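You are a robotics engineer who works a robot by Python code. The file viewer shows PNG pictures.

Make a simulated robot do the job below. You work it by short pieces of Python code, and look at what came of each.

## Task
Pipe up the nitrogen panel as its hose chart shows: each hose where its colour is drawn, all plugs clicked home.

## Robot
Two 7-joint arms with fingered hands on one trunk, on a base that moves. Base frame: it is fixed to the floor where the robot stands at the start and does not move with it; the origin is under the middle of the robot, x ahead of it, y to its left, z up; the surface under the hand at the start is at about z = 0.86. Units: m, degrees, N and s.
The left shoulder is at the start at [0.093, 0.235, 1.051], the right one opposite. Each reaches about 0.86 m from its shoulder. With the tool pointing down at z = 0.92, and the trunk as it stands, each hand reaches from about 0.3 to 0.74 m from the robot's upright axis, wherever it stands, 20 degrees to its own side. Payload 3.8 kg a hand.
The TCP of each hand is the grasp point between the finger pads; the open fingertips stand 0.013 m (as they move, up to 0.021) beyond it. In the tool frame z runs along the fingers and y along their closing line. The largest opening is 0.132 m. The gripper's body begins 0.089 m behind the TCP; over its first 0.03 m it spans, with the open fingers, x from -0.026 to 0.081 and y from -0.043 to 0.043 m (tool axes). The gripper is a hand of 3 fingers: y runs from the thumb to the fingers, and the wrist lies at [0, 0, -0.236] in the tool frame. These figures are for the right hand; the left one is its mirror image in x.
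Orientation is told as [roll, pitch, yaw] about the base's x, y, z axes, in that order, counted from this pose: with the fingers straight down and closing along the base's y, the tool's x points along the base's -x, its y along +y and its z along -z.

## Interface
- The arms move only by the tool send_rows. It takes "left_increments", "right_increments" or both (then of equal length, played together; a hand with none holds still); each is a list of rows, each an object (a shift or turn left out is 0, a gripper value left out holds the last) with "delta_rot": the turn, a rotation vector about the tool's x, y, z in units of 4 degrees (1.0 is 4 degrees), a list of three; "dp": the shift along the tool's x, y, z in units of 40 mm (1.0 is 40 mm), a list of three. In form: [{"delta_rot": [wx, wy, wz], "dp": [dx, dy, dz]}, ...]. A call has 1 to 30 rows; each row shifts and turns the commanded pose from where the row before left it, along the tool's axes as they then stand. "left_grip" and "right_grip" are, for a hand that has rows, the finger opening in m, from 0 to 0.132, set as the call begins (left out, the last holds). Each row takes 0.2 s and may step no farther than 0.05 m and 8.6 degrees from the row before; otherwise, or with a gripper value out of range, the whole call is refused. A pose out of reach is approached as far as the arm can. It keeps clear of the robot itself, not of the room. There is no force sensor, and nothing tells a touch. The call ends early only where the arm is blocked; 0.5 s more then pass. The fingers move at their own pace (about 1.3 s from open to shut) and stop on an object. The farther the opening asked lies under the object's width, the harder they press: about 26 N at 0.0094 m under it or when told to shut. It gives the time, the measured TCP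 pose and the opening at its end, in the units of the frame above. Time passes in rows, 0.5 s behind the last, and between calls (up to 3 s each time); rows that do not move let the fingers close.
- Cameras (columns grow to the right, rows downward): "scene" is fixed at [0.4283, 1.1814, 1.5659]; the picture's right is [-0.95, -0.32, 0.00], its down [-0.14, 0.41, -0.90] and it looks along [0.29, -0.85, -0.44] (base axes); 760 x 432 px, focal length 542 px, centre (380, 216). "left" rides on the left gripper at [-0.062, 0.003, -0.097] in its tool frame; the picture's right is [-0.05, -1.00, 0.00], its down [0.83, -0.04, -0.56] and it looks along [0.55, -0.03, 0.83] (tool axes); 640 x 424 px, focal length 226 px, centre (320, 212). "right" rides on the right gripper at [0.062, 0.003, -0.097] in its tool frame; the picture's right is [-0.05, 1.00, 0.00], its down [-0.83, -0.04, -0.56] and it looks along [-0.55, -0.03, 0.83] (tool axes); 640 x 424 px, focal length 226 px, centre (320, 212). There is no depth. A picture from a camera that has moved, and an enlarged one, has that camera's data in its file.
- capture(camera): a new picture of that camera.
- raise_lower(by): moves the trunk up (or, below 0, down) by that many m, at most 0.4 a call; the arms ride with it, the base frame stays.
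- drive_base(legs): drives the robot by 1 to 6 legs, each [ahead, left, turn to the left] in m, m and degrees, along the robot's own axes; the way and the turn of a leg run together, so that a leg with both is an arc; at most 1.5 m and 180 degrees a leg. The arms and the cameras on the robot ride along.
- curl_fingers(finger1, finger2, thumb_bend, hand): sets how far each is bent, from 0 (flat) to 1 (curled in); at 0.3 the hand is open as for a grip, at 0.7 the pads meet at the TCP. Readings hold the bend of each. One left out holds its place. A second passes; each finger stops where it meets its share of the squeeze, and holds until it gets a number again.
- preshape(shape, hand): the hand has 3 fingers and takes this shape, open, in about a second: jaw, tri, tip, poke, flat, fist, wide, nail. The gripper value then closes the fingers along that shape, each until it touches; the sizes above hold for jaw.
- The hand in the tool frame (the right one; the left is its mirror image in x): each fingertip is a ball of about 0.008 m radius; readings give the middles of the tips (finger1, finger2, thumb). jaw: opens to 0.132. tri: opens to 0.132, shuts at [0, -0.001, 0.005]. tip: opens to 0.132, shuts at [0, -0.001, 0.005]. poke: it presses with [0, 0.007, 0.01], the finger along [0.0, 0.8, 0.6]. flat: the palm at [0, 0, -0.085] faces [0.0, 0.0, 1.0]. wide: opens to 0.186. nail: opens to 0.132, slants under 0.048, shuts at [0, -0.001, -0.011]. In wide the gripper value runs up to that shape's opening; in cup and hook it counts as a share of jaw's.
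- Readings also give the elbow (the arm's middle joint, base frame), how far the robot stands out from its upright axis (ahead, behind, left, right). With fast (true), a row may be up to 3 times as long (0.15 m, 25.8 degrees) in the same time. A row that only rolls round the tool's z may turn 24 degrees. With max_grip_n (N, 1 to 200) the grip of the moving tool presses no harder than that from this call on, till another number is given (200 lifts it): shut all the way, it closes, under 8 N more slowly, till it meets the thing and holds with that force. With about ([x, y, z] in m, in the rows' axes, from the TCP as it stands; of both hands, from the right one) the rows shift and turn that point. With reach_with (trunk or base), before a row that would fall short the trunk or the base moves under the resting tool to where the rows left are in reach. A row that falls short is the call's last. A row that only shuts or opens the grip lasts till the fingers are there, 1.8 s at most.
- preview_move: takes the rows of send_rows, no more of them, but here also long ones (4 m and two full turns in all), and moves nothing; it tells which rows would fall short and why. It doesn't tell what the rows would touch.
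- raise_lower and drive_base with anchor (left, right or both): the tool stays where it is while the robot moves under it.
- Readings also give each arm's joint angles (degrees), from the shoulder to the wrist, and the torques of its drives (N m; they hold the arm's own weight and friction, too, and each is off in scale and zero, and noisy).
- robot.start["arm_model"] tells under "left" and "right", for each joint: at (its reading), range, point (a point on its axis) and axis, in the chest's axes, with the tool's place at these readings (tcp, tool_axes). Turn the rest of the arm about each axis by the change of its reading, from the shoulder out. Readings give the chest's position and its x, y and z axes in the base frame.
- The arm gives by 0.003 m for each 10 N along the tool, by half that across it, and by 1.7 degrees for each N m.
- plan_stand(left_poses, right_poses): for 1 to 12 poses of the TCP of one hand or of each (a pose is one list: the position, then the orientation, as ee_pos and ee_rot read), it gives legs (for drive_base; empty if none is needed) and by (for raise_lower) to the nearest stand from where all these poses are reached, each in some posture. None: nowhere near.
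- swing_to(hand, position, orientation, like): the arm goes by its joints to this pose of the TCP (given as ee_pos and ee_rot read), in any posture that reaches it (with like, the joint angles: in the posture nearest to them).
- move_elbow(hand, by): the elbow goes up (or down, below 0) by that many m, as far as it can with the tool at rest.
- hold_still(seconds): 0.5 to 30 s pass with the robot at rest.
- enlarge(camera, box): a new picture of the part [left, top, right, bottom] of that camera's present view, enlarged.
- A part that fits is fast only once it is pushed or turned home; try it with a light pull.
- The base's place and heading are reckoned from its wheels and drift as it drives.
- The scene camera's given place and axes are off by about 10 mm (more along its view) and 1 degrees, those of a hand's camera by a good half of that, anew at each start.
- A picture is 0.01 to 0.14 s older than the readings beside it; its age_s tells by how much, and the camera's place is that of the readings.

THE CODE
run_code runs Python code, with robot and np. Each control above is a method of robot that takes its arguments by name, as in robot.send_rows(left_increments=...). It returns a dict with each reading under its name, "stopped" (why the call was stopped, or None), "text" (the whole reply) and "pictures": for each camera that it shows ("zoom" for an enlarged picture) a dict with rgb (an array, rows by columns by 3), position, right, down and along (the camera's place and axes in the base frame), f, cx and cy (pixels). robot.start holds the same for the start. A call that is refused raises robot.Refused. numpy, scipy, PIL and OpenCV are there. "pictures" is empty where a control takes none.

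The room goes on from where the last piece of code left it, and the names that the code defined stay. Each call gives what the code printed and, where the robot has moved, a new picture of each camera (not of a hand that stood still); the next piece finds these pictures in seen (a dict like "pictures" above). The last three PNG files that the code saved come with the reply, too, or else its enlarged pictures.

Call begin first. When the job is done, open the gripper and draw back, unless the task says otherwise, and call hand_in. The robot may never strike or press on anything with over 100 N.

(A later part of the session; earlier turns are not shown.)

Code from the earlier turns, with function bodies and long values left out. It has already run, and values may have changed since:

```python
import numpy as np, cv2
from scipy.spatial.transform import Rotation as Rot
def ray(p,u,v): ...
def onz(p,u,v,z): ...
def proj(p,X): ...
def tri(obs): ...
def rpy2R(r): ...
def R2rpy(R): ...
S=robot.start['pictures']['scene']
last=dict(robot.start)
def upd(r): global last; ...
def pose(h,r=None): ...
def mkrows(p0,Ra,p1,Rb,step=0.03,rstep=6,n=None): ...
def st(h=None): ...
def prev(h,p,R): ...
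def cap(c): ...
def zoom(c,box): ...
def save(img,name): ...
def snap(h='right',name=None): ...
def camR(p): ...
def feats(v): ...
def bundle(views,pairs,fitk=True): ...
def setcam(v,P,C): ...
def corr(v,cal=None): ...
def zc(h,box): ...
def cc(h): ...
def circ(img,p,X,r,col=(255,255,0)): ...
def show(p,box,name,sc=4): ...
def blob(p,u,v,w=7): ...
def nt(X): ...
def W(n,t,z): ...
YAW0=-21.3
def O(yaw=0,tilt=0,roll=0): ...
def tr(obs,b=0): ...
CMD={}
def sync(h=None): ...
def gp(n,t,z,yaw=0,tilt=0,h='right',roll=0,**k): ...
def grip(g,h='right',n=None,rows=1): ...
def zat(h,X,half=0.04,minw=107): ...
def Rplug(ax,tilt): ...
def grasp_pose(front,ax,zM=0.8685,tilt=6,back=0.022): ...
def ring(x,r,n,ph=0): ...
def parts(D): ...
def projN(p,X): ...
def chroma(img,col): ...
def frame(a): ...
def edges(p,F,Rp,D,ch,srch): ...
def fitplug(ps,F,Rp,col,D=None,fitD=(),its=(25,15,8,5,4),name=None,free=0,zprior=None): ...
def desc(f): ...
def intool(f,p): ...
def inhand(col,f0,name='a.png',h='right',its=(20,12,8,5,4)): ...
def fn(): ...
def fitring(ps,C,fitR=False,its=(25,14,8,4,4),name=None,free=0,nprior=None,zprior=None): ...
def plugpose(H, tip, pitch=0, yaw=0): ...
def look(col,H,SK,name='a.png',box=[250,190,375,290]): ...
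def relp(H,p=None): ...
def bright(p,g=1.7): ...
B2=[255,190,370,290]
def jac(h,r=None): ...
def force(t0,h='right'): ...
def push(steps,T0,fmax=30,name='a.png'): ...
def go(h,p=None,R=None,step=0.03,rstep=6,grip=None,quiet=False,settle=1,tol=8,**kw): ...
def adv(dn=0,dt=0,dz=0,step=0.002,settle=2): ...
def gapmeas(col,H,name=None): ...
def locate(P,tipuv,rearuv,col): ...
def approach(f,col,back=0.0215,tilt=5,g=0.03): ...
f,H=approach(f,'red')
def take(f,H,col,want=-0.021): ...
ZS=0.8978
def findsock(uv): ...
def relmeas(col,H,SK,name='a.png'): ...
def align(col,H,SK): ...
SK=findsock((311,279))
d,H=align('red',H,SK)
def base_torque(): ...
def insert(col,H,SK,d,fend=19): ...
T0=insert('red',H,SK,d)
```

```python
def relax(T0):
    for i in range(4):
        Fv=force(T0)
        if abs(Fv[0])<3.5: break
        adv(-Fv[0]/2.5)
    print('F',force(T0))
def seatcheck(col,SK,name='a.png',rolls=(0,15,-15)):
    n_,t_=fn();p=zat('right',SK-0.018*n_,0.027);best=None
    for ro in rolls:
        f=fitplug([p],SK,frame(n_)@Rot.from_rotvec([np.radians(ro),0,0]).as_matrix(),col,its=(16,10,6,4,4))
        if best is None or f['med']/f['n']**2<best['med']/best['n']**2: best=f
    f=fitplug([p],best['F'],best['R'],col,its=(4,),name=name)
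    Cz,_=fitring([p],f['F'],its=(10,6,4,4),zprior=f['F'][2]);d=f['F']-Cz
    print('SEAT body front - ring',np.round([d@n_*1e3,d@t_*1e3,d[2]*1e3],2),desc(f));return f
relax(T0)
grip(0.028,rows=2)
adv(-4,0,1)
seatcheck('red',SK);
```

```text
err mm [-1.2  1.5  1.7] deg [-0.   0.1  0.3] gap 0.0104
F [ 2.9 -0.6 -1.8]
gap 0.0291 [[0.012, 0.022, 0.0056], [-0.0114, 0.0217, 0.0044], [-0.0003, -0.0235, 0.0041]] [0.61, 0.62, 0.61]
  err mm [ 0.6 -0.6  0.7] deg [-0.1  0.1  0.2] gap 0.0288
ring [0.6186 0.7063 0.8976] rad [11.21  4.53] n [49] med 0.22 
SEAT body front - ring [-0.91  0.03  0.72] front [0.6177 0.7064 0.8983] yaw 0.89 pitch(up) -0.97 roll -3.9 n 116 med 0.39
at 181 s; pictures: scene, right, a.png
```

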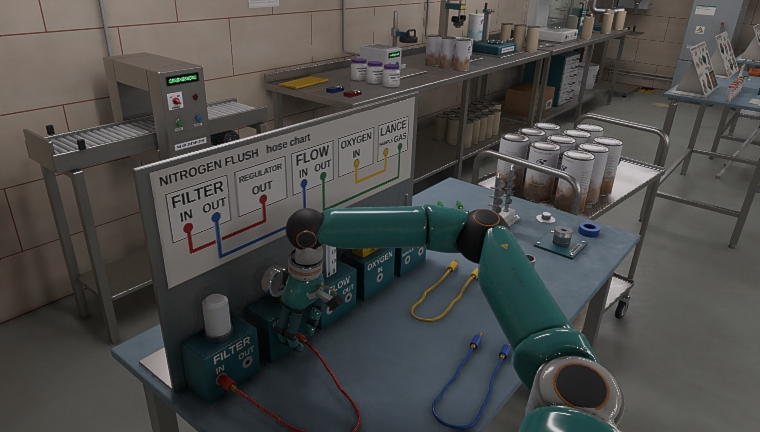

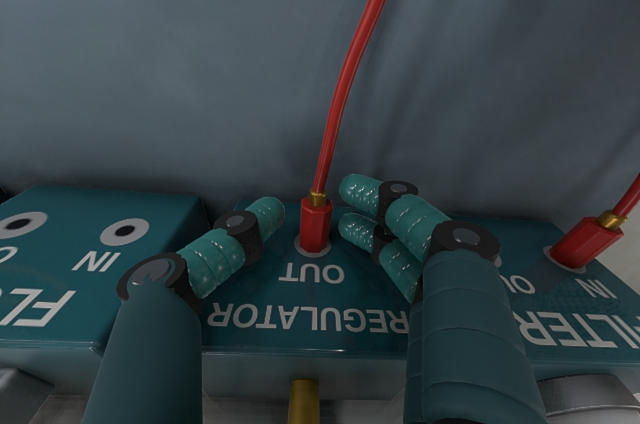

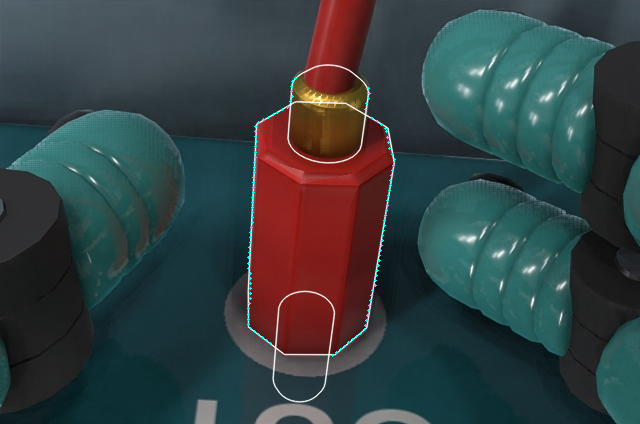

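```python
def clear():
    go('right',CMD['right'][0]+W(-0.004,0,0.02),None,step=0.008)
    go('right',CMD['right'][0]+W(-0.03,0,0.06),None,step=0.02)
clear();sync()
gp(0.45,0.58,0.99,-35,6)
gp(0.36,0.455,0.95,-73,5,grip=0.03,settle=3)
P=cc('right')
```

```text
err mm [-0.5  0.3  1.1] deg [-0.1  0.1  0.2] gap 0.0288
  err mm [1.4 0.3 0.4] deg [-0.1  0.1  0.2] gap 0.0288
  err mm [-0.4 -0.   1. ] deg [0.2 0.2 0.1] gap 0.0288
right nt [0.4496 0.58   0.991 ] rot [  0.   -5.7 -34.9] q [131.8, 100.1, -80.8, 112.6, 107.0, -99.3, -12.4]
  err mm [-3.1  0.5  0.4] deg [-0.   0.1 -0.1] gap 0.0302
right nt [0.3569 0.4555 0.9504] rot [ -0.1  -5.  -73.1] q [132.4, 124.3, -89.4, 118.5, 102.6, -99.9, 5.6]
at 188 s; pictures: scene, right
```

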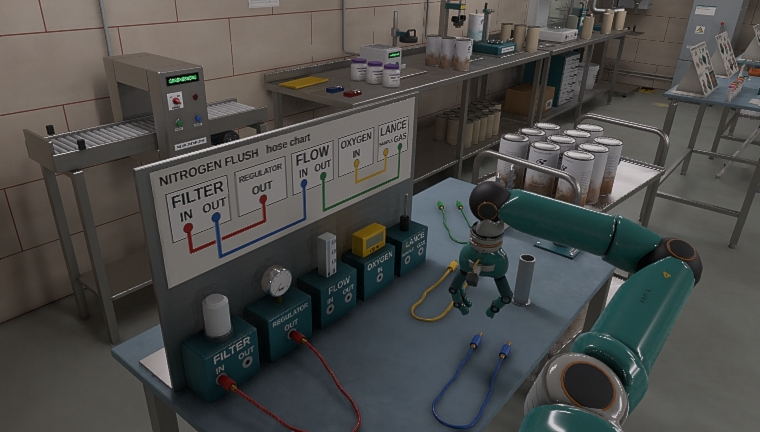

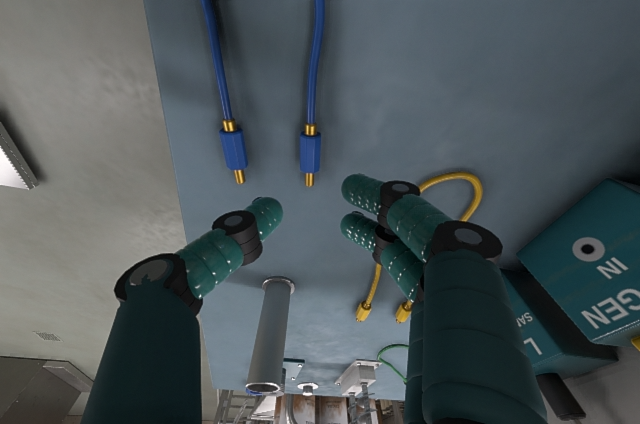

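```python
f=locate(P,(309.5,185),(311,124),'blue')
f,H=approach(f,'blue')
```

```text
len 0.052906549351098356
front [0.3574 0.4371 0.866 ] yaw -78.37 pitch(up) -0.37 roll -0.1 n 126 med 0.35
  err mm [-1.9 -0.5  0.9] deg [-0.2  0.2  0.2] gap 0.0302
  err mm [-1.  -0.4  0.4] deg [-0.1  0.4 -0.3] gap 0.0302
front [0.3581 0.4368 0.8662] yaw -78.47 pitch(up) -0.15 roll -0.2 n 110 med 0.32
  err mm [ 0.2 -0.1  1.6] deg [-0.1  0.1 -0. ] gap 0.0305
front [0.3584 0.4376 0.8666] yaw -78.36 pitch(up) -0.56 roll -0.7 n 145 med 0.31
in tool: front [-20.5  -0.3  10.5] tip [-36.4  -0.2  12.1] yaw 0.23 nose-down 5.64
at 191 s; pictures: scene, right, a.png
```

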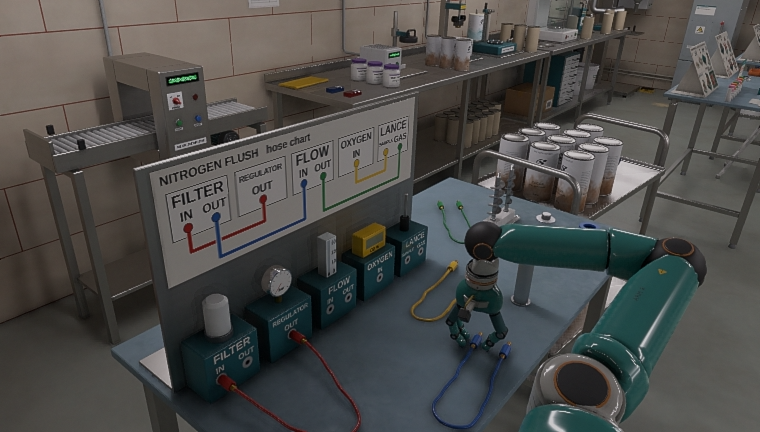

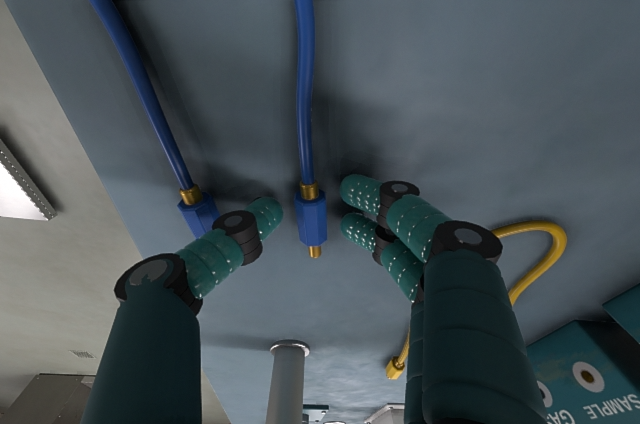

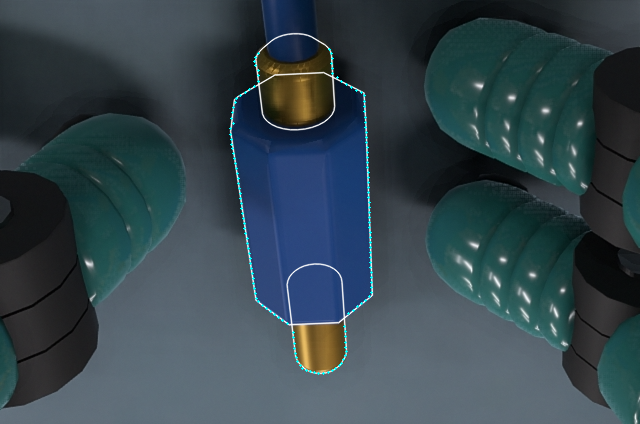

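```python
H=take(f,H,'blue')
gp(0.44,0.48,1.0,-70,10,step=0.02)
gp(0.52,0.64,1.06,-45,15,step=0.02)
save(zoom('scene',[280,200,580,432])['rgb'],'b.png')
gp(0.54,0.80,1.02,-15,12,step=0.02)
```

```text
err mm [ 0.4 -0.1  3. ] deg [-0.1 -0.  -0.2] gap 0.0303
gap 0.0116 [[0.0117, 0.0111, 0.0054], [-0.0127, 0.0137, 0.0055], [-0.0001, -0.0124, 0.0031]] [0.69, 0.67, 0.66]
  err mm [-1.6 -0.4 -0.1] deg [-0.2  0.3 -0.1] gap 0.0115
  err mm [-2.5 -0.6  1.1] deg [-0.2  0.2 -0. ] gap 0.0115
front [0.3559 0.4347 0.9066] yaw -82.58 pitch(up) -0.29 roll -6.5 n 90 med 0.20 gap 0.0115
in tool: front [-23.1  -1.3  11.4] tip [-39.   -2.4  12.9] yaw -4.05 nose-down 5.4
  err mm [-1.1 -0.7 -0.2] deg [ 0.   0.2 -0. ] gap 0.0115
right nt [0.4389 0.4793 0.9998] rot [ -0.2  -9.9 -70. ] q [129.9, 107.5, -80.5, 106.3, 100.3, -105.3, 7.4]
  err mm [-0.1 -1.4 -0.1] deg [ 0.3  0.3 -0.1] gap 0.0116
right nt [0.5199 0.6386 1.0599] rot [ -0.  -14.6 -45.1] q [139.2, 81.2, -78.8, 98.5, 100.5, -107.8, 2.6]
  err mm [-0.2 -1.  -0.2] deg [ 0.6  0.3 -0.2] gap 0.0116
right nt [0.5398 0.799  1.0198] rot [  0.5 -11.6 -15.3] q [136.1, 62.8, -76.9, 95.9, 101.7, -97.9, -10.6]
at 203 s; pictures: scene, right, a.png, b.png
```

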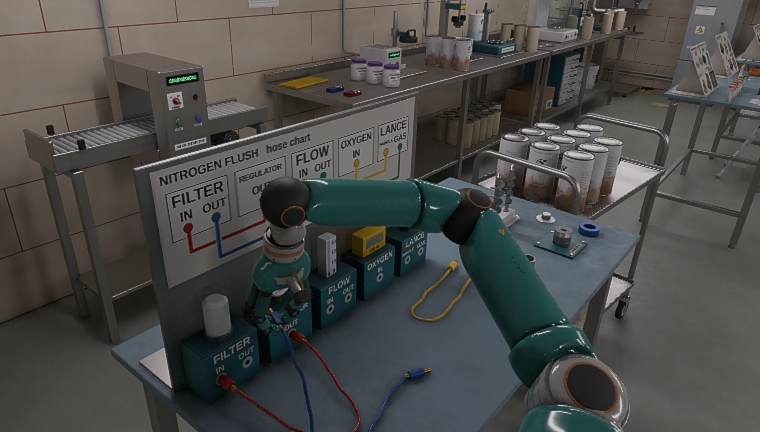

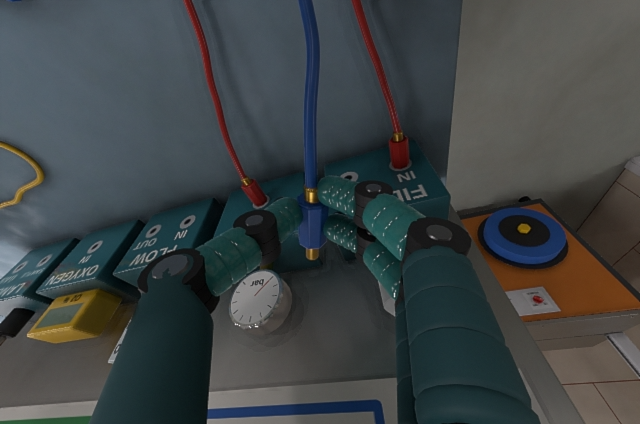

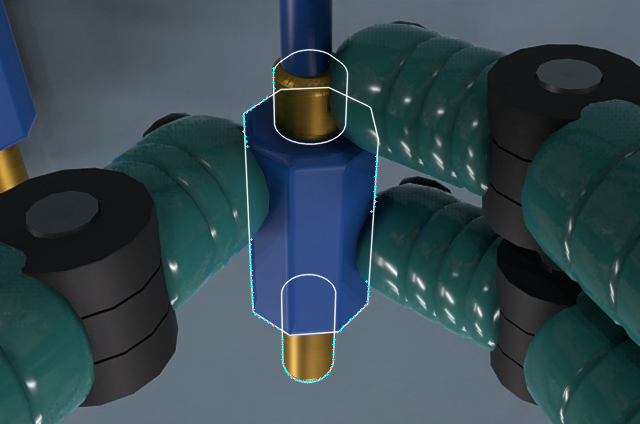

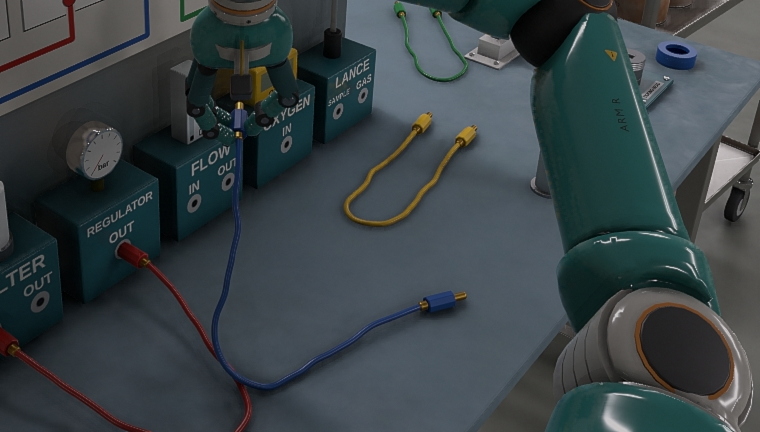

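```python
gp(0.545,0.812,0.95,2,6,step=0.015)
gp(0.548,0.812,0.912,5,5,step=0.01,settle=3)
C=W(0.6172,0.8137,ZS);z=zat('right',C,0.025);SK,_=fitring([z],C,zprior=ZS,name='b.png')
d,H=align('blue',H,SK)
```

```text
err mm [-0.  -0.1  0.3] deg [ 0.   0.  -0.2] gap 0.0116
right nt [0.545  0.8119 0.9503] rot [ 0.  -6.   1.8] q [127.6, 60.7, -77.6, 95.4, 101.0, -92.0, -27.9]
  err mm [-0.3 -0.9  1.2] deg [ 0.  -0.2 -0.3] gap 0.0116
right nt [0.5477 0.8111 0.9132] rot [-0.  -5.2  4.7] q [126.4, 60.7, -80.4, 96.2, 100.1, -88.1, -30.9]
ring [0.6177 0.8135 0.897 ] rad [11.21  4.53] n [144] med 0.29 
front [0.5708 0.8123 0.9038] yaw 0.72 pitch(up) -1.49 roll -4.2 n 87 med 0.49 gap 0.0116
in tool: front [-22.5  -1.2  10.8] tip [-38.3  -2.3  12.7] yaw -4.02 nose-down 6.68
[-0.     -6.7007  4.8422]
  err mm [-1.6  0.   1. ] deg [ 0.3  0.4 -0.3] gap 0.0116
in tool: front [-22.5  -1.1  11. ] tip [-38.3  -2.2  13. ] yaw -4.01 nose-down 7.04
ring [0.6171 0.8136 0.897 ] rad [11.21  4.53] n [135] med 0.2 
REL tip-socket [-12.46  -0.31   0.2 ] yaw -0.3 pitch -0.8 n 86 0.53
  err mm [-0.4 -0.3  1.7] deg [ 0.3  0.4 -0.3] gap 0.0116
in tool: front [-21.9  -1.1  10.4] tip [-37.7  -2.2  12.6] yaw -4.03 nose-down 8.23
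ring [0.6184 0.8132 0.8979] rad [11.21  4.53] n [114] med 0.19 
REL tip-socket [-5.51 -0.02  0.48] yaw -0.2 pitch -2.0 n 86 0.59
at 209 s; pictures: scene, right, b.png, a.png
```

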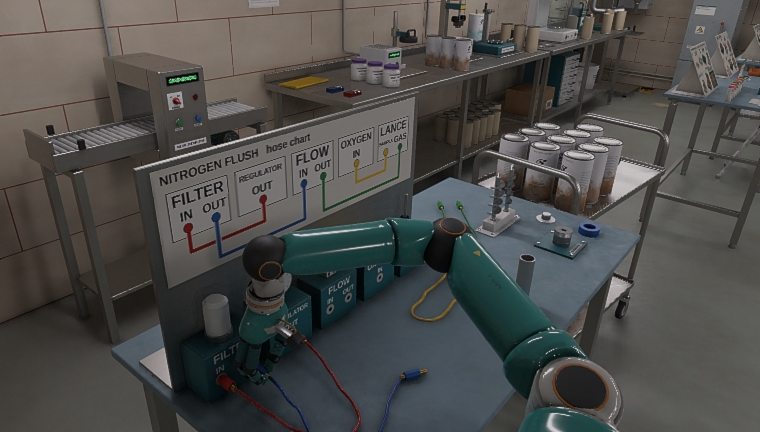

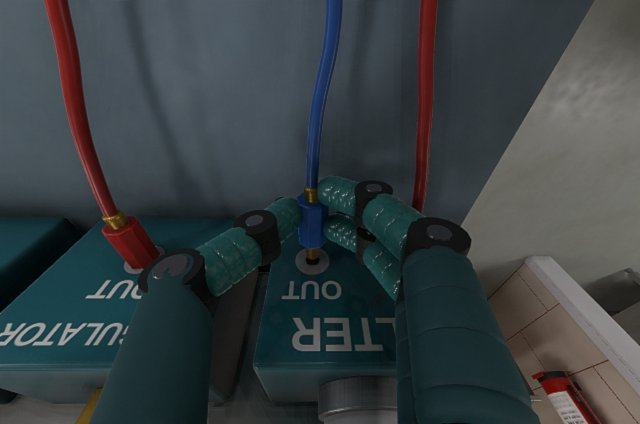

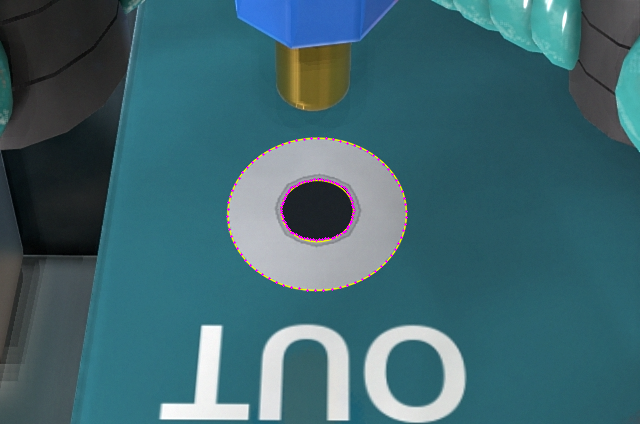

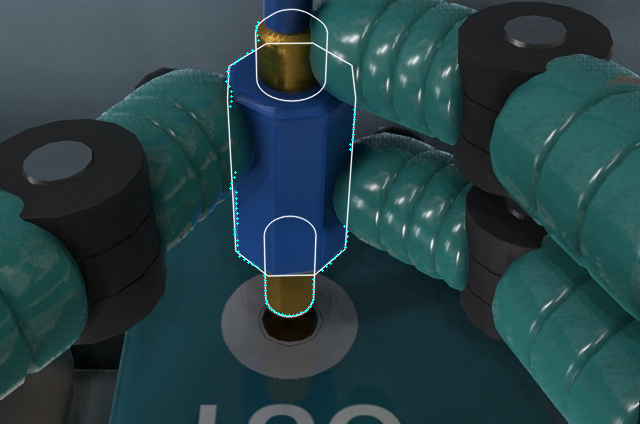

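```python
T0=insert('blue',H,SK,d,fend=20)
```

```text
err mm [-1.  -0.8  1.5] deg [ 0.3  0.4 -0.3] gap 0.0116
  err mm [-0.5  0.5  1.2] deg [ 0.3  0.4 -0.3] gap 0.0116
   depth 0.8 lat 0.2 1.1 F [ 0.1 -0.2 -0.6]
  err mm [-1.1  1.   2.2] deg [ 0.3  0.4 -0.3] gap 0.0116
   depth 2.0 lat 0.8 1.8 F [ 2.2 -0.1  0.3]
  err mm [-2.1 -0.3  0.5] deg [ 0.3  0.5 -0.2] gap 0.0116
   depth 3.9 lat -0.3 0.3 F [ 4.4 -0.3 -0.9]
  err mm [-2.2  0.   1.2] deg [ 0.3  0.5 -0.2] gap 0.0116
   depth 5.9 lat 0.6 1.0 F [3.3 0.1 0.5]
  err mm [-3.4  0.3  1.5] deg [ 0.3  0.5 -0.2] gap 0.0116
   depth 7.4 lat 0.5 1.2 F [ 4.7  0.5 -0.4]
  err mm [-4.8 -0.1  1.4] deg [ 0.2  0.6 -0.1] gap 0.0116
   depth 8.3 lat 0.5 1.1 F [7.  0.4 0.7]
  err mm [-5.3  0.9  2.1] deg [-0.   0.3  0.2] gap 0.0116
   depth 10.2 lat 1.0 1.5 F [11.4 -0.1  0.8]
  err mm [-5.9 -0.   2.1] deg [-0.   0.3  0.1] gap 0.0116
   depth 12.1 lat 0.6 1.3 F [10.7  0.1 -0.1]
  err mm [-5.8  0.   1.3] deg [-0.   0.3  0.1] gap 0.0116
   depth 14.1 lat -0.2 1.1 F [11.9  1.3 -1.4]
  err mm [-7.4 -0.   1.6] deg [0.1 0.5 0.2] gap 0.0116
   depth 15.1 lat 0.5 2.1 F [18.   2.2 -2.4]
  err mm [-9.2  0.   1.6] deg [0.  0.6 0.2] gap 0.0115
   depth 15.2 lat 0.6 2.1 F [21.   2.5 -2. ]
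ring [0.618  0.8137 0.8965] rad [11.21  4.53] n [31] med 0.13 
body front - ring [ 1.12 -0.01  0.05] front [0.6191 0.8137 0.8965] yaw -0.12 pitch(up) 6.45 roll -19.6 n 59 med 0.70
at 218 s; pictures: scene, right, a.png
```

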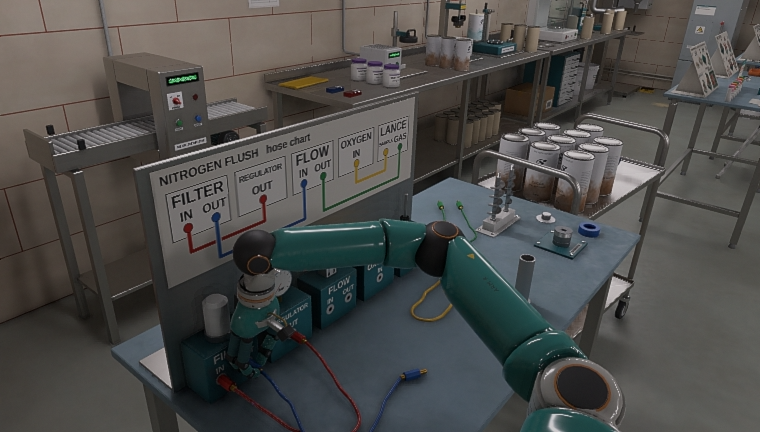

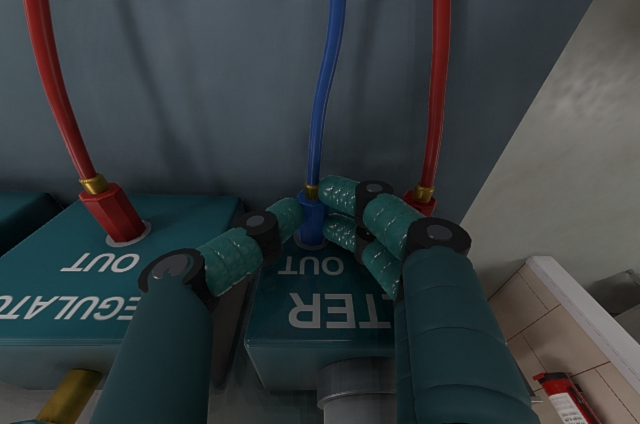

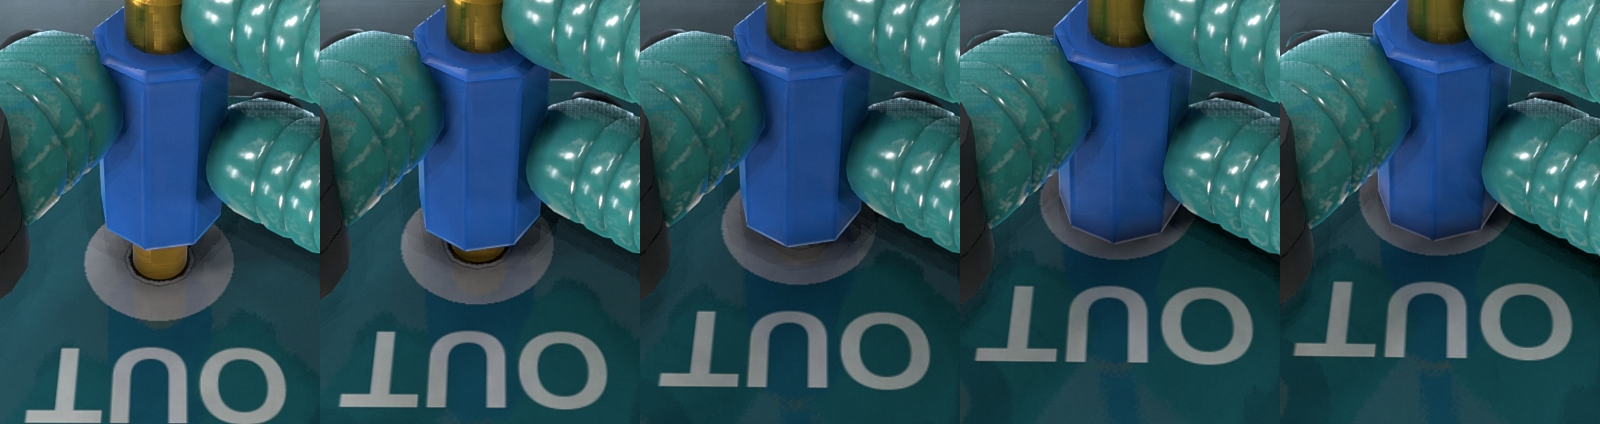

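```python
def seatcheck(col,SK,name='a.png',rolls=(0,11,22,-11)):
    n_,t_=fn();p=zat('right',SK-0.018*n_,0.027);best=None
    for ro in rolls:
        f=fitplug([p],SK,frame(n_)@Rot.from_rotvec([np.radians(ro),0,0]).as_matrix(),col,its=(16,10,6,4,4))
        if best is None or f['med']/f['n']**2<best['med']/best['n']**2: best=f
    f=fitplug([p],best['F'],best['R'],col,its=(4,),name=name)
    Cz,_=fitring([p],f['F'],its=(10,6,4,4));o=p['position']
    Fz=o+(f['F']-o)*(Cz[2]-o[2])/(f['F'][2]-o[2]);d=Fz-Cz
    print('SEAT gap mm',round(-d@n_*1e3,2),'lat',round(d@t_*1e3,2),desc(f));return f
relax(T0)
grip(0.024,rows=2)
adv(-4,0,3)
seatcheck('blue',SK);
```

```text
err mm [-1.5 -0.1  1.7] deg [0.1 0.  0.1] gap 0.0115
  err mm [-0.6 -0.6  2.8] deg [ 0.2 -0.2  0.1] gap 0.0113
F [-1.4 -0.7 -2.2]
gap 0.0238 [[0.0125, 0.0212, 0.0046], [-0.0119, 0.0215, 0.0046], [0.0, -0.021, 0.0047]] [0.63, 0.62, 0.63]
  err mm [-0.7 -1.   1.4] deg [ 0.1 -0.1 -0.1] gap 0.0235
ring [0.6173 0.8135 0.8972] rad [11.21  4.53] n [41] med 0.12 
SEAT gap mm -0.17 lat -0.04 front [0.6176 0.8135 0.8971] yaw 0.31 pitch(up) 1.35 roll 24.7 n 113 med 0.32
at 222 s; pictures: scene, right, a.png
```

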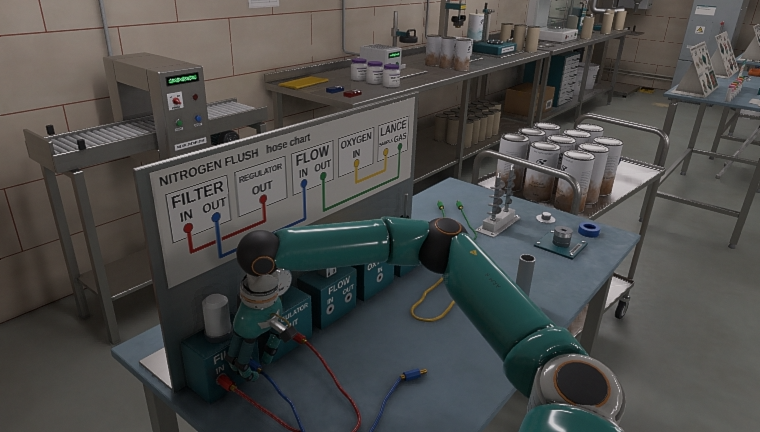

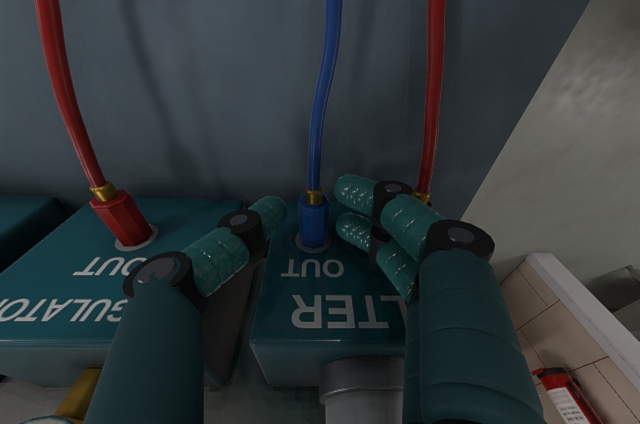

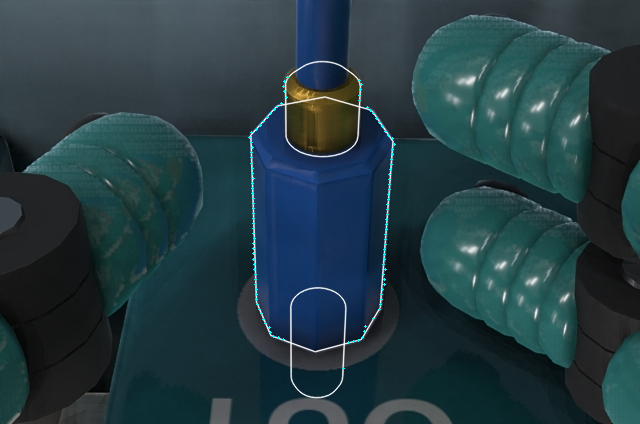

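```python
clear();sync()
a=onz(S,427,370.5,0.866);b=onz(S,403,377,0.866);print(nt(a),nt(b));v=nt(a-b);yw=np.degrees(np.arctan2(v[1],v[0]));print(yw)
m=nt((a+b)/2)+[-0.012,-0.008,0]
gp(0.48,0.70,0.99,-50,6)
gp(m[0],m[1],0.95,yw,5,grip=0.03,settle=3)
P=cc('right')
```

```text
err mm [-0.7 -0.3  1. ] deg [ 0.1 -0.2 -0.1] gap 0.0235
  err mm [-0.4 -0.3  1.8] deg [ 0.1 -0.2 -0.1] gap 0.0235
[0.4031 0.6004 0.866 ] [0.4269 0.6427 0.866 ]
-119.41950428823607
  err mm [-2.2 -0.3  0. ] deg [0.  0.1 0.1] gap 0.0235
right nt [0.4778 0.6997 0.99  ] rot [ -0.1  -5.9 -49.9] q [133.1, 80.0, -79.3, 108.9, 107.8, -99.4, 19.0]
  err mm [-1.8  0.5  1.2] deg [-0.1  0.3  0.1] gap 0.0301
right nt [0.4011 0.6141 0.9512] rot [  -0.2   -5.2 -119.3] q [131.0, 99.1, -83.8, 121.8, 111.0, -98.6, 81.1]
at 231 s; pictures: scene, right
```

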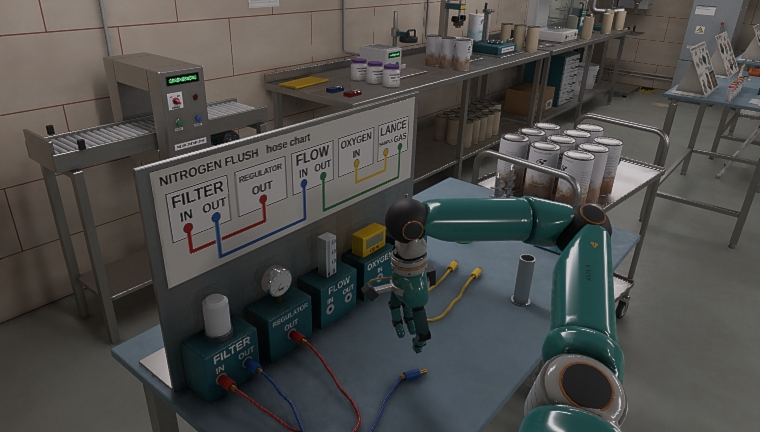

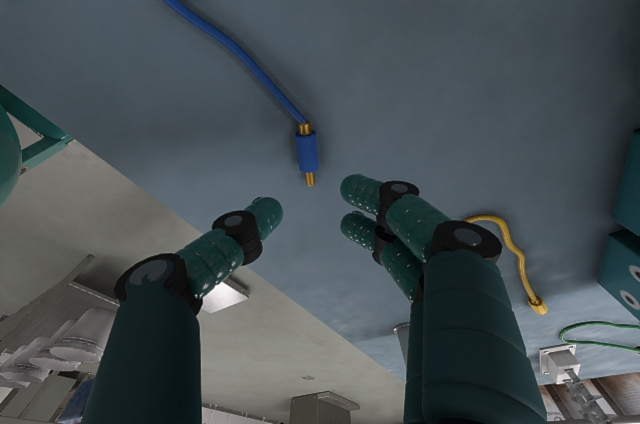

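```python
f=locate(P,(311,185),(304,123),'blue')
f,H=approach(f,'blue')
```

```text
len 0.05388593067978046
front [0.388  0.6012 0.8659] yaw -118.08 pitch(up) -0.21 roll 0.3 n 126 med 0.20
  err mm [-0.5  1.7  1.2] deg [-0.2  0.3 -0.1] gap 0.0301
  err mm [ 0.1 -0.9  2.8] deg [-0.2  0.3 -0.2] gap 0.0301
front [0.3883 0.6    0.8663] yaw -118.05 pitch(up) 0.40 roll 3.2 n 111 med 0.28
  err mm [-2.2 -1.1  1.1] deg [-0.2  0.3 -0.3] gap 0.03
front [0.3884 0.6012 0.8665] yaw -118.09 pitch(up) -0.10 roll 1.8 n 146 med 0.21
in tool: front [-19.3   0.9  11. ] tip [-35.2   1.   12.5] yaw 0.18 nose-down 5.32
at 234 s; pictures: scene, right, a.png
```

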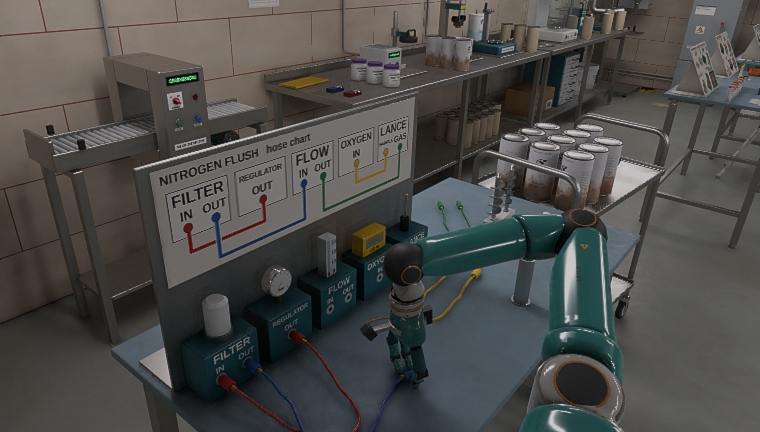

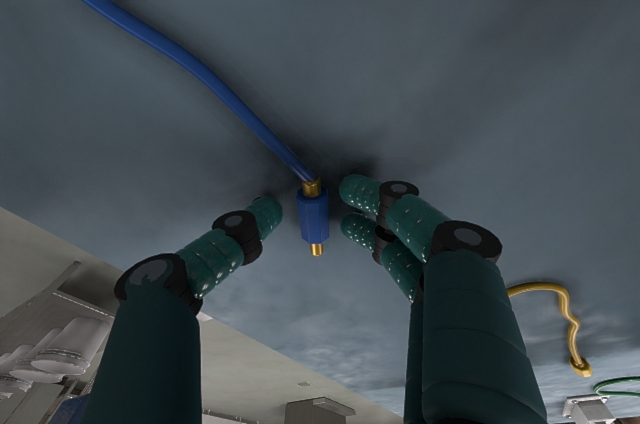

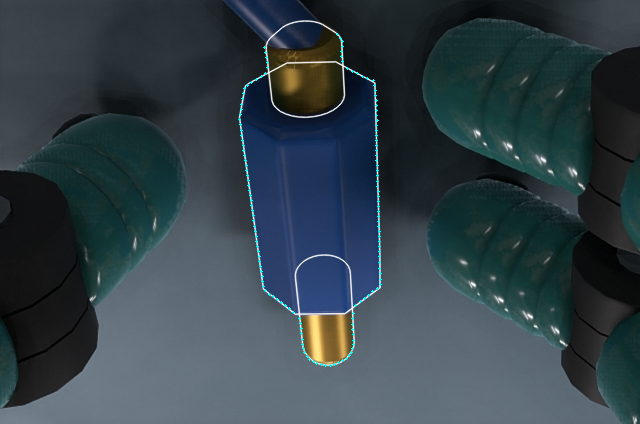

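```python
H=take(f,H,'blue',want=-0.0205)
gp(0.46,0.60,0.93,-60,5,step=0.015)
gp(0.52,0.60,0.925,-10,5,step=0.015)
gp(0.549,0.598,0.912,5,5,step=0.01,settle=3)
C=W(0.6203,0.5995,ZS);z=zat('right',C,0.025);SK,_=fitring([z],C,zprior=ZS,name='b.png')
d,H=align('blue',H,SK)
```

```text
err mm [-2.5 -2.1  2.5] deg [-0.   0.  -0.4] gap 0.0296
gap 0.0124 [[0.0117, 0.0122, 0.0047], [-0.0113, 0.0128, 0.0052], [-0.0002, -0.0143, 0.0029]] [0.68, 0.68, 0.66]
  err mm [-1.8 -1.2 -1.3] deg [ 0.   0.2 -0.3] gap 0.0123
  err mm [-1.6  0.8  2.5] deg [-0.1  0.3 -0.3] gap 0.0123
front [0.3843 0.602  0.9087] yaw -126.60 pitch(up) 1.74 roll -3.3 n 97 med 0.27 gap 0.0123
in tool: front [-21.9  -2.9  10.8] tip [-37.7  -5.2  11.7] yaw -8.3 nose-down 3.44
  err mm [-0.  -0.3  0.1] deg [-0.   0.4 -0. ] gap 0.0123
right nt [0.46   0.5997 0.9301] rot [ -0.4  -4.8 -60. ] q [127.8, 96.1, -85.7, 114.6, 103.8, -92.7, 16.2]
  err mm [ 0.1 -1.2 -1.1] deg [ 0.   0.1 -0.2] gap 0.0123
right nt [0.5201 0.5988 0.9239] rot [  0.   -4.9 -10.2] q [124.2, 90.7, -84.5, 102.9, 102.4, -88.1, -40.1]
  err mm [-1.9  0.2  0.1] deg [-0.   0.5  0. ] gap 0.0123
right nt [0.5471 0.5982 0.9121] rot [ 0.  -4.5  5. ] q [122.9, 87.0, -86.0, 95.9, 102.7, -85.8, -59.1]
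ring [0.6195 0.6001 0.8975] rad [11.21  4.53] n [144] med 0.3 
front [0.5691 0.5973 0.9044] yaw -3.17 pitch(up) -0.17 roll -1.1 n 102 med 0.42 gap 0.0123
in tool: front [-20.8  -2.8   9.4] tip [-36.6  -5.1  10.7] yaw -8.27 nose-down 4.67
[-0.     -4.7181  9.0882]
  err mm [-2.6  0.   0.5] deg [0.  0.3 0.1] gap 0.0123
in tool: front [-20.7  -2.8   9.4] tip [-36.5  -5.   10.7] yaw -8.19 nose-down 4.81
ring [0.6185 0.6002 0.8982] rad [11.21  4.53] n [128] med 0.22 
REL tip-socket [-13.4    0.22  -0.24] yaw 0.2 pitch -0.5 n 96 0.43
  err mm [-1.6 -0.2  1. ] deg [0.  0.3 0.1] gap 0.0123
in tool: front [-20.4  -2.7   9. ] tip [-36.1  -5.   10.6] yaw -8.11 nose-down 5.7
ring [0.6193 0.6    0.8981] rad [11.21  4.53] n [112] med 0.23 
REL tip-socket [-5.05  0.05  0.42] yaw 0.3 pitch -1.3 n 97 0.57
at 248 s; pictures: scene, right, b.png, a.png
```

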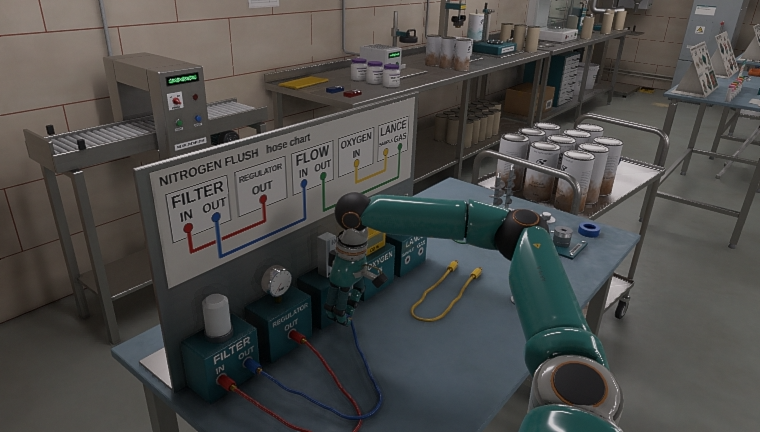

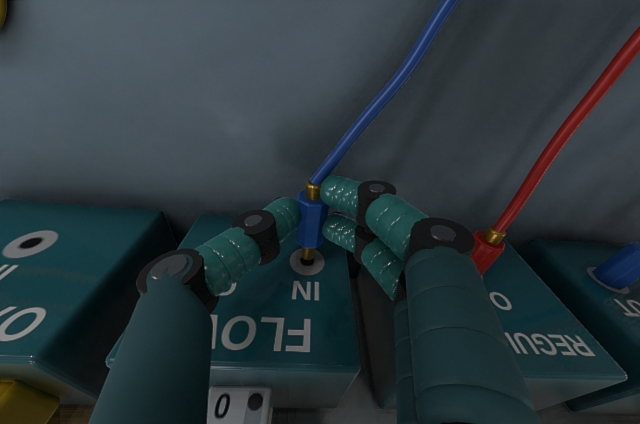

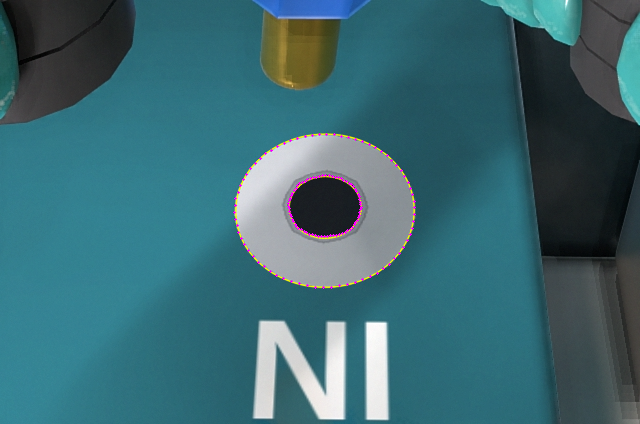

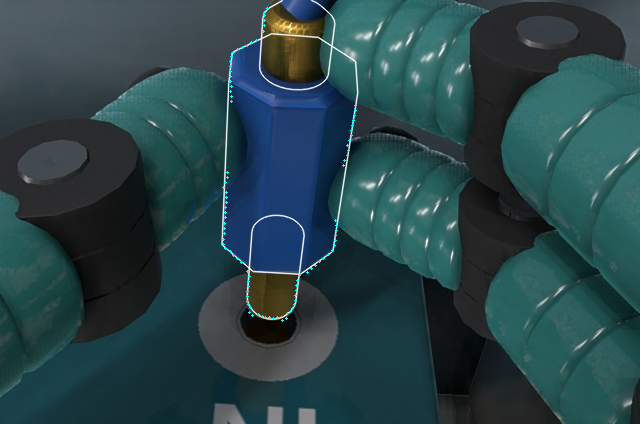

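```python
def insert(col,H,SK,d,fend=20):
    adv(-d[0]-2,-0.7*d[1],-0.3*d[2]);T0=base_torque();ims=[];n_,t_=fn();dz=0
    for i in range(22):
        go('right',CMD['right'][0]+((2.5 if i<9 else 2)*n_+np.array([0,0,dz]))*1e-3,None,step=0.002,settle=1,tol=18,quiet=True)
        Fv=force(T0);p=zc('right',B2)
        a=p['R']@H[1][:,0];dd=p['tcp']+p['R']@H[0]+0.016*a-SK;dep=dd@n_*1e3
        dz=-0.3 if (3<dep<11 and dd[2]>0.0002) else 0
        print('   depth',round(dep,1),'lat',round(dd@t_*1e3,1),round(dd[2]*1e3,1),'F',Fv);ims.append(bright(p,1.4)[:,160:480])
        if Fv[0]>fend or (dep<3 and Fv[0]>9): break
    k=np.unique(np.linspace(1,len(ims)-1,5).round().astype(int));save(np.hstack([ims[i] for i in k]),'b.png')
    return T0,dep
def finish(col,H,SK,d):
    T0,dep=insert(col,H,SK,d)
    if dep>13.5:
        relax(T0);grip(0.024,rows=2);adv(-4,0,3);seatcheck(col,SK)
    else: print('NOT HOME')
    return T0
T0=finish('blue',H,SK,d)
```

```text
err mm [-1.2 -0.2  1.1] deg [0.  0.3 0.1] gap 0.0123
   depth 0.5 lat -0.7 1.8 F [ 0.  -0.2 -0.2]
   depth 3.3 lat 0.4 1.7 F [ 1.  -1.1 -0.2]
   depth 3.9 lat -0.7 0.4 F [ 3.5 -1.4  0.7]
   depth 6.7 lat -0.4 -1.0 F [ 3.6 -0.8  0.2]
   depth 8.6 lat -1.7 -0.8 F [ 5.9 -1.  -1.3]
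   depth 9.0 lat -0.8 -0.5 F [ 9.7 -1.8 -1.3]
   depth 9.4 lat -1.6 0.4 F [13.4 -1.8 -1.8]
   depth 10.8 lat -0.8 0.4 F [15.4 -1.8 -1.6]
   depth 14.7 lat -0.2 0.3 F [14.7 -1.8 -3.4]
   depth 15.6 lat -0.7 0.4 F [18.8 -1.7 -3.2]
   depth 15.3 lat -0.4 0.5 F [23.4 -2.2 -4.3]
  err mm [-1.3 -0.2  2.3] deg [0.  0.3 0.2] gap 0.0121
F [ 2.9 -1.6 -2.9]
gap 0.0245 [[0.0119, 0.0206, 0.0048], [-0.012, 0.0197, 0.0051], [-0.0003, -0.0207, 0.0036]] [0.62, 0.63, 0.63]
  err mm [-0.6 -1.4  0.1] deg [0.1 0.2 0.1] gap 0.0243
ring [0.6192 0.5997 0.8982] rad [11.21  4.53] n [43] med 0.19 
SEAT gap mm 0.16 lat -0.18 front [0.6191 0.5995 0.8982] yaw 0.89 pitch(up) -0.07 roll -6.7 n 121 med 0.28
at 261 s; pictures: scene, right, b.png, a.png
```

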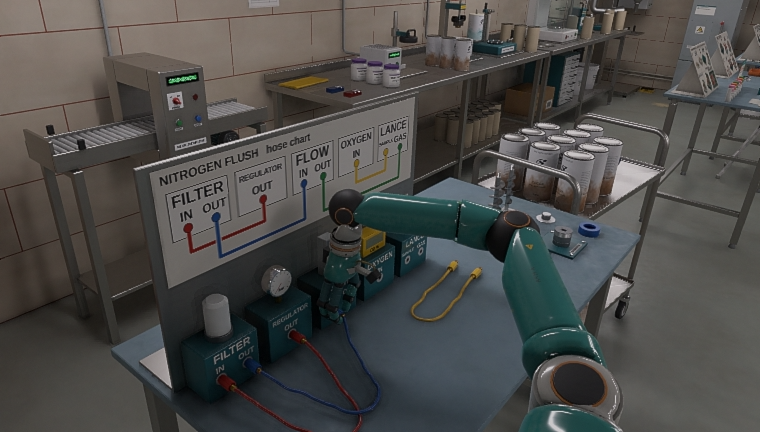

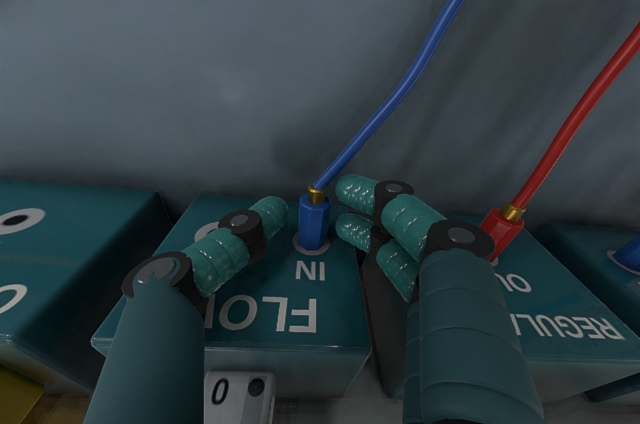

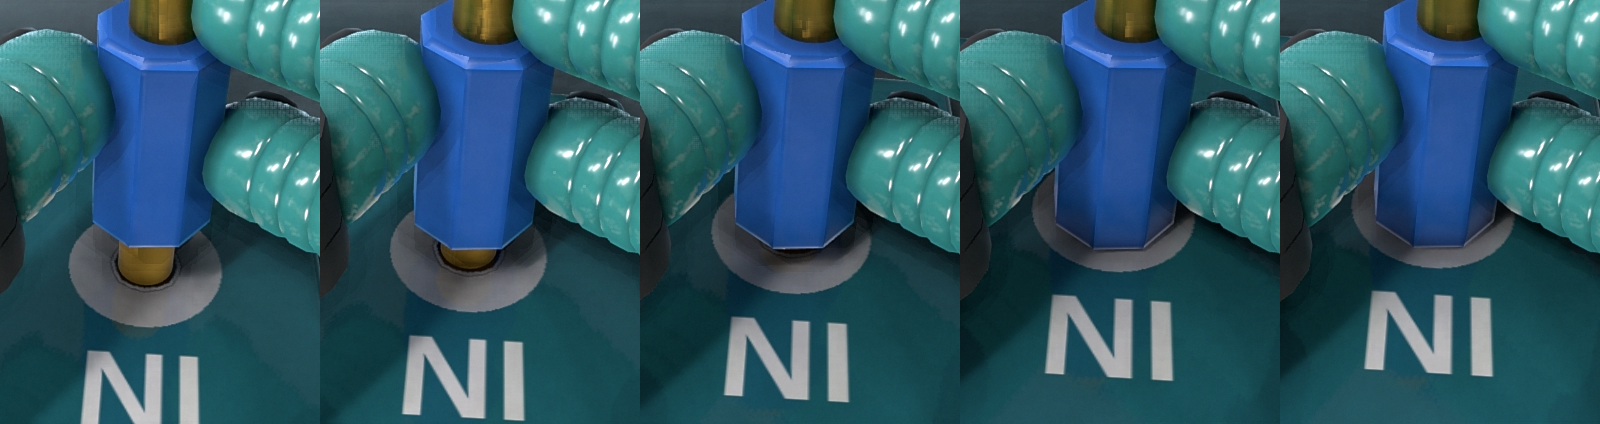

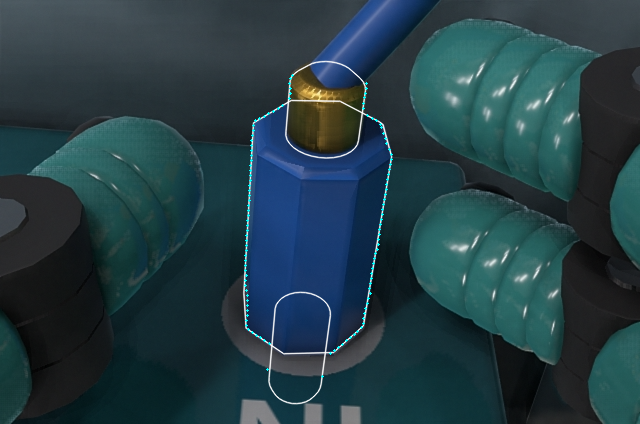

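```python
clear()
gp(0.48,0.66,1.03,-30,10,grip=0.03)
r=upd(robot.drive_base(legs=[[0,-0.42,0]]));sync();print(r['robot x, y, heading'],nt(np.array(r['robot x, y, heading'][:2]+[0])))
gp(0.52,0.235,0.98,-65,5,settle=3)
P=cc('right')
for n,uv,x in [('mid',(466,236),0.0255),('midedge',(502,248),0.0245),('dist',(399,188),0.0235),('distedge',(418,192),0.023),('thumb mid',(148,272),0.013),('thumb edge',(113,290),0.012)]:
    o,d=ray(P,*uv);o=P['R'].T@(o-P['tcp']);d=P['R'].T@d;print(n,o+d*(x-o[0])/d[0])
```

```text
err mm [-0.6 -1.5 -0.1] deg [0.1 0.2 0.1] gap 0.0243
  err mm [-2.4 -1.3 -1.5] deg [0.1 0.2 0.1] gap 0.0242
  err mm [-0.3 -0.1  0.9] deg [-0.2  0.1  0.2] gap 0.0293
right nt [0.4797 0.6599 1.0309] rot [ -0.2 -10.  -29.8] q [138.4, 86.4, -80.1, 109.2, 106.8, -101.5, -6.1]
[0.182, 0.4763, -21.1] [-0.0034  0.5099  0.    ]
  err mm [-0.4 -0.8 -0.5] deg [-0.   0.1 -0.3] gap 0.0293
right nt [0.5196 0.2342 0.9795] rot [ -0.1  -5.  -65.3] q [132.3, 80.5, -83.7, 99.7, 105.9, -98.6, 23.7]
mid [ 0.0255  0.0442 -0.0458]
midedge [ 0.0245  0.0515 -0.0497]
dist [ 0.0235  0.036  -0.0142]
distedge [ 0.023   0.0424 -0.017 ]
thumb mid [ 0.013  -0.0495 -0.0434]
thumb edge [ 0.012  -0.057  -0.0491]
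at 272 s; pictures: scene, right, left
```

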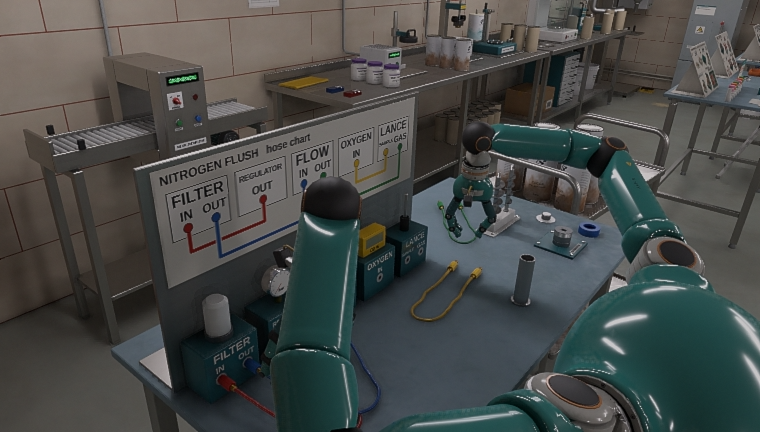

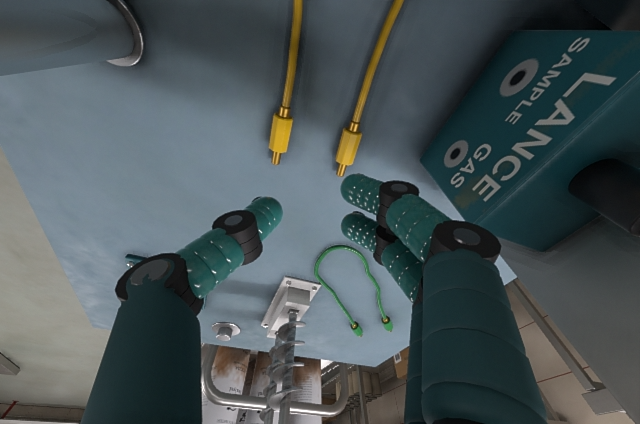

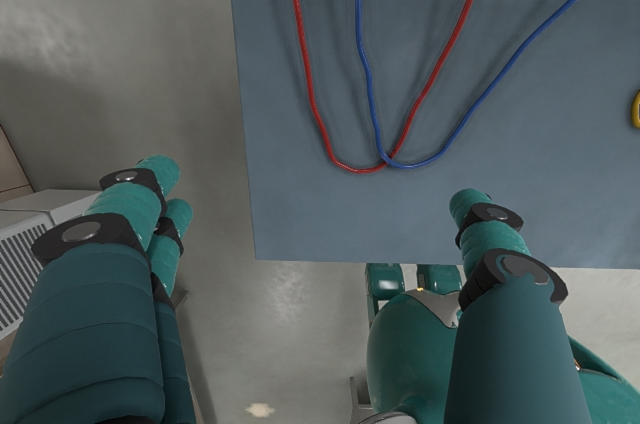

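```python
f=locate(P,(341,175),(355,123),'yellow')
print('gas',nt(onz(P,455,153,ZS)),'sample',nt(onz(P,519,77,ZS)),'corner',nt(onz(P,419,160,0.858)))
pg,Rg=grasp_pose(f['F'],f['R'][:,0],zM=0.8695,tilt=5,back=0.0215)
for q in [(0.025,0.056,-0.046),(-0.025,0.056,-0.046),(0.028,0.046,-0.1),(-0.028,0.046,-0.1)]: print(nt(pg+Rg@q))
```

```text
len 0.05173300949426367
front [0.5538 0.2208 0.8661] yaw -79.26 pitch(up) -0.20 roll -8.0 n 130 med 0.32
gas [0.6227 0.2734 0.8978] sample [0.6231 0.3298 0.8978] corner [0.6251 0.2469 0.858 ]
[0.5993 0.2812 0.9181]
[0.6086 0.2323 0.9225]
[0.588  0.2869 0.9717]
[0.5984 0.2321 0.9765]
at 272 s; pictures: a.png
```

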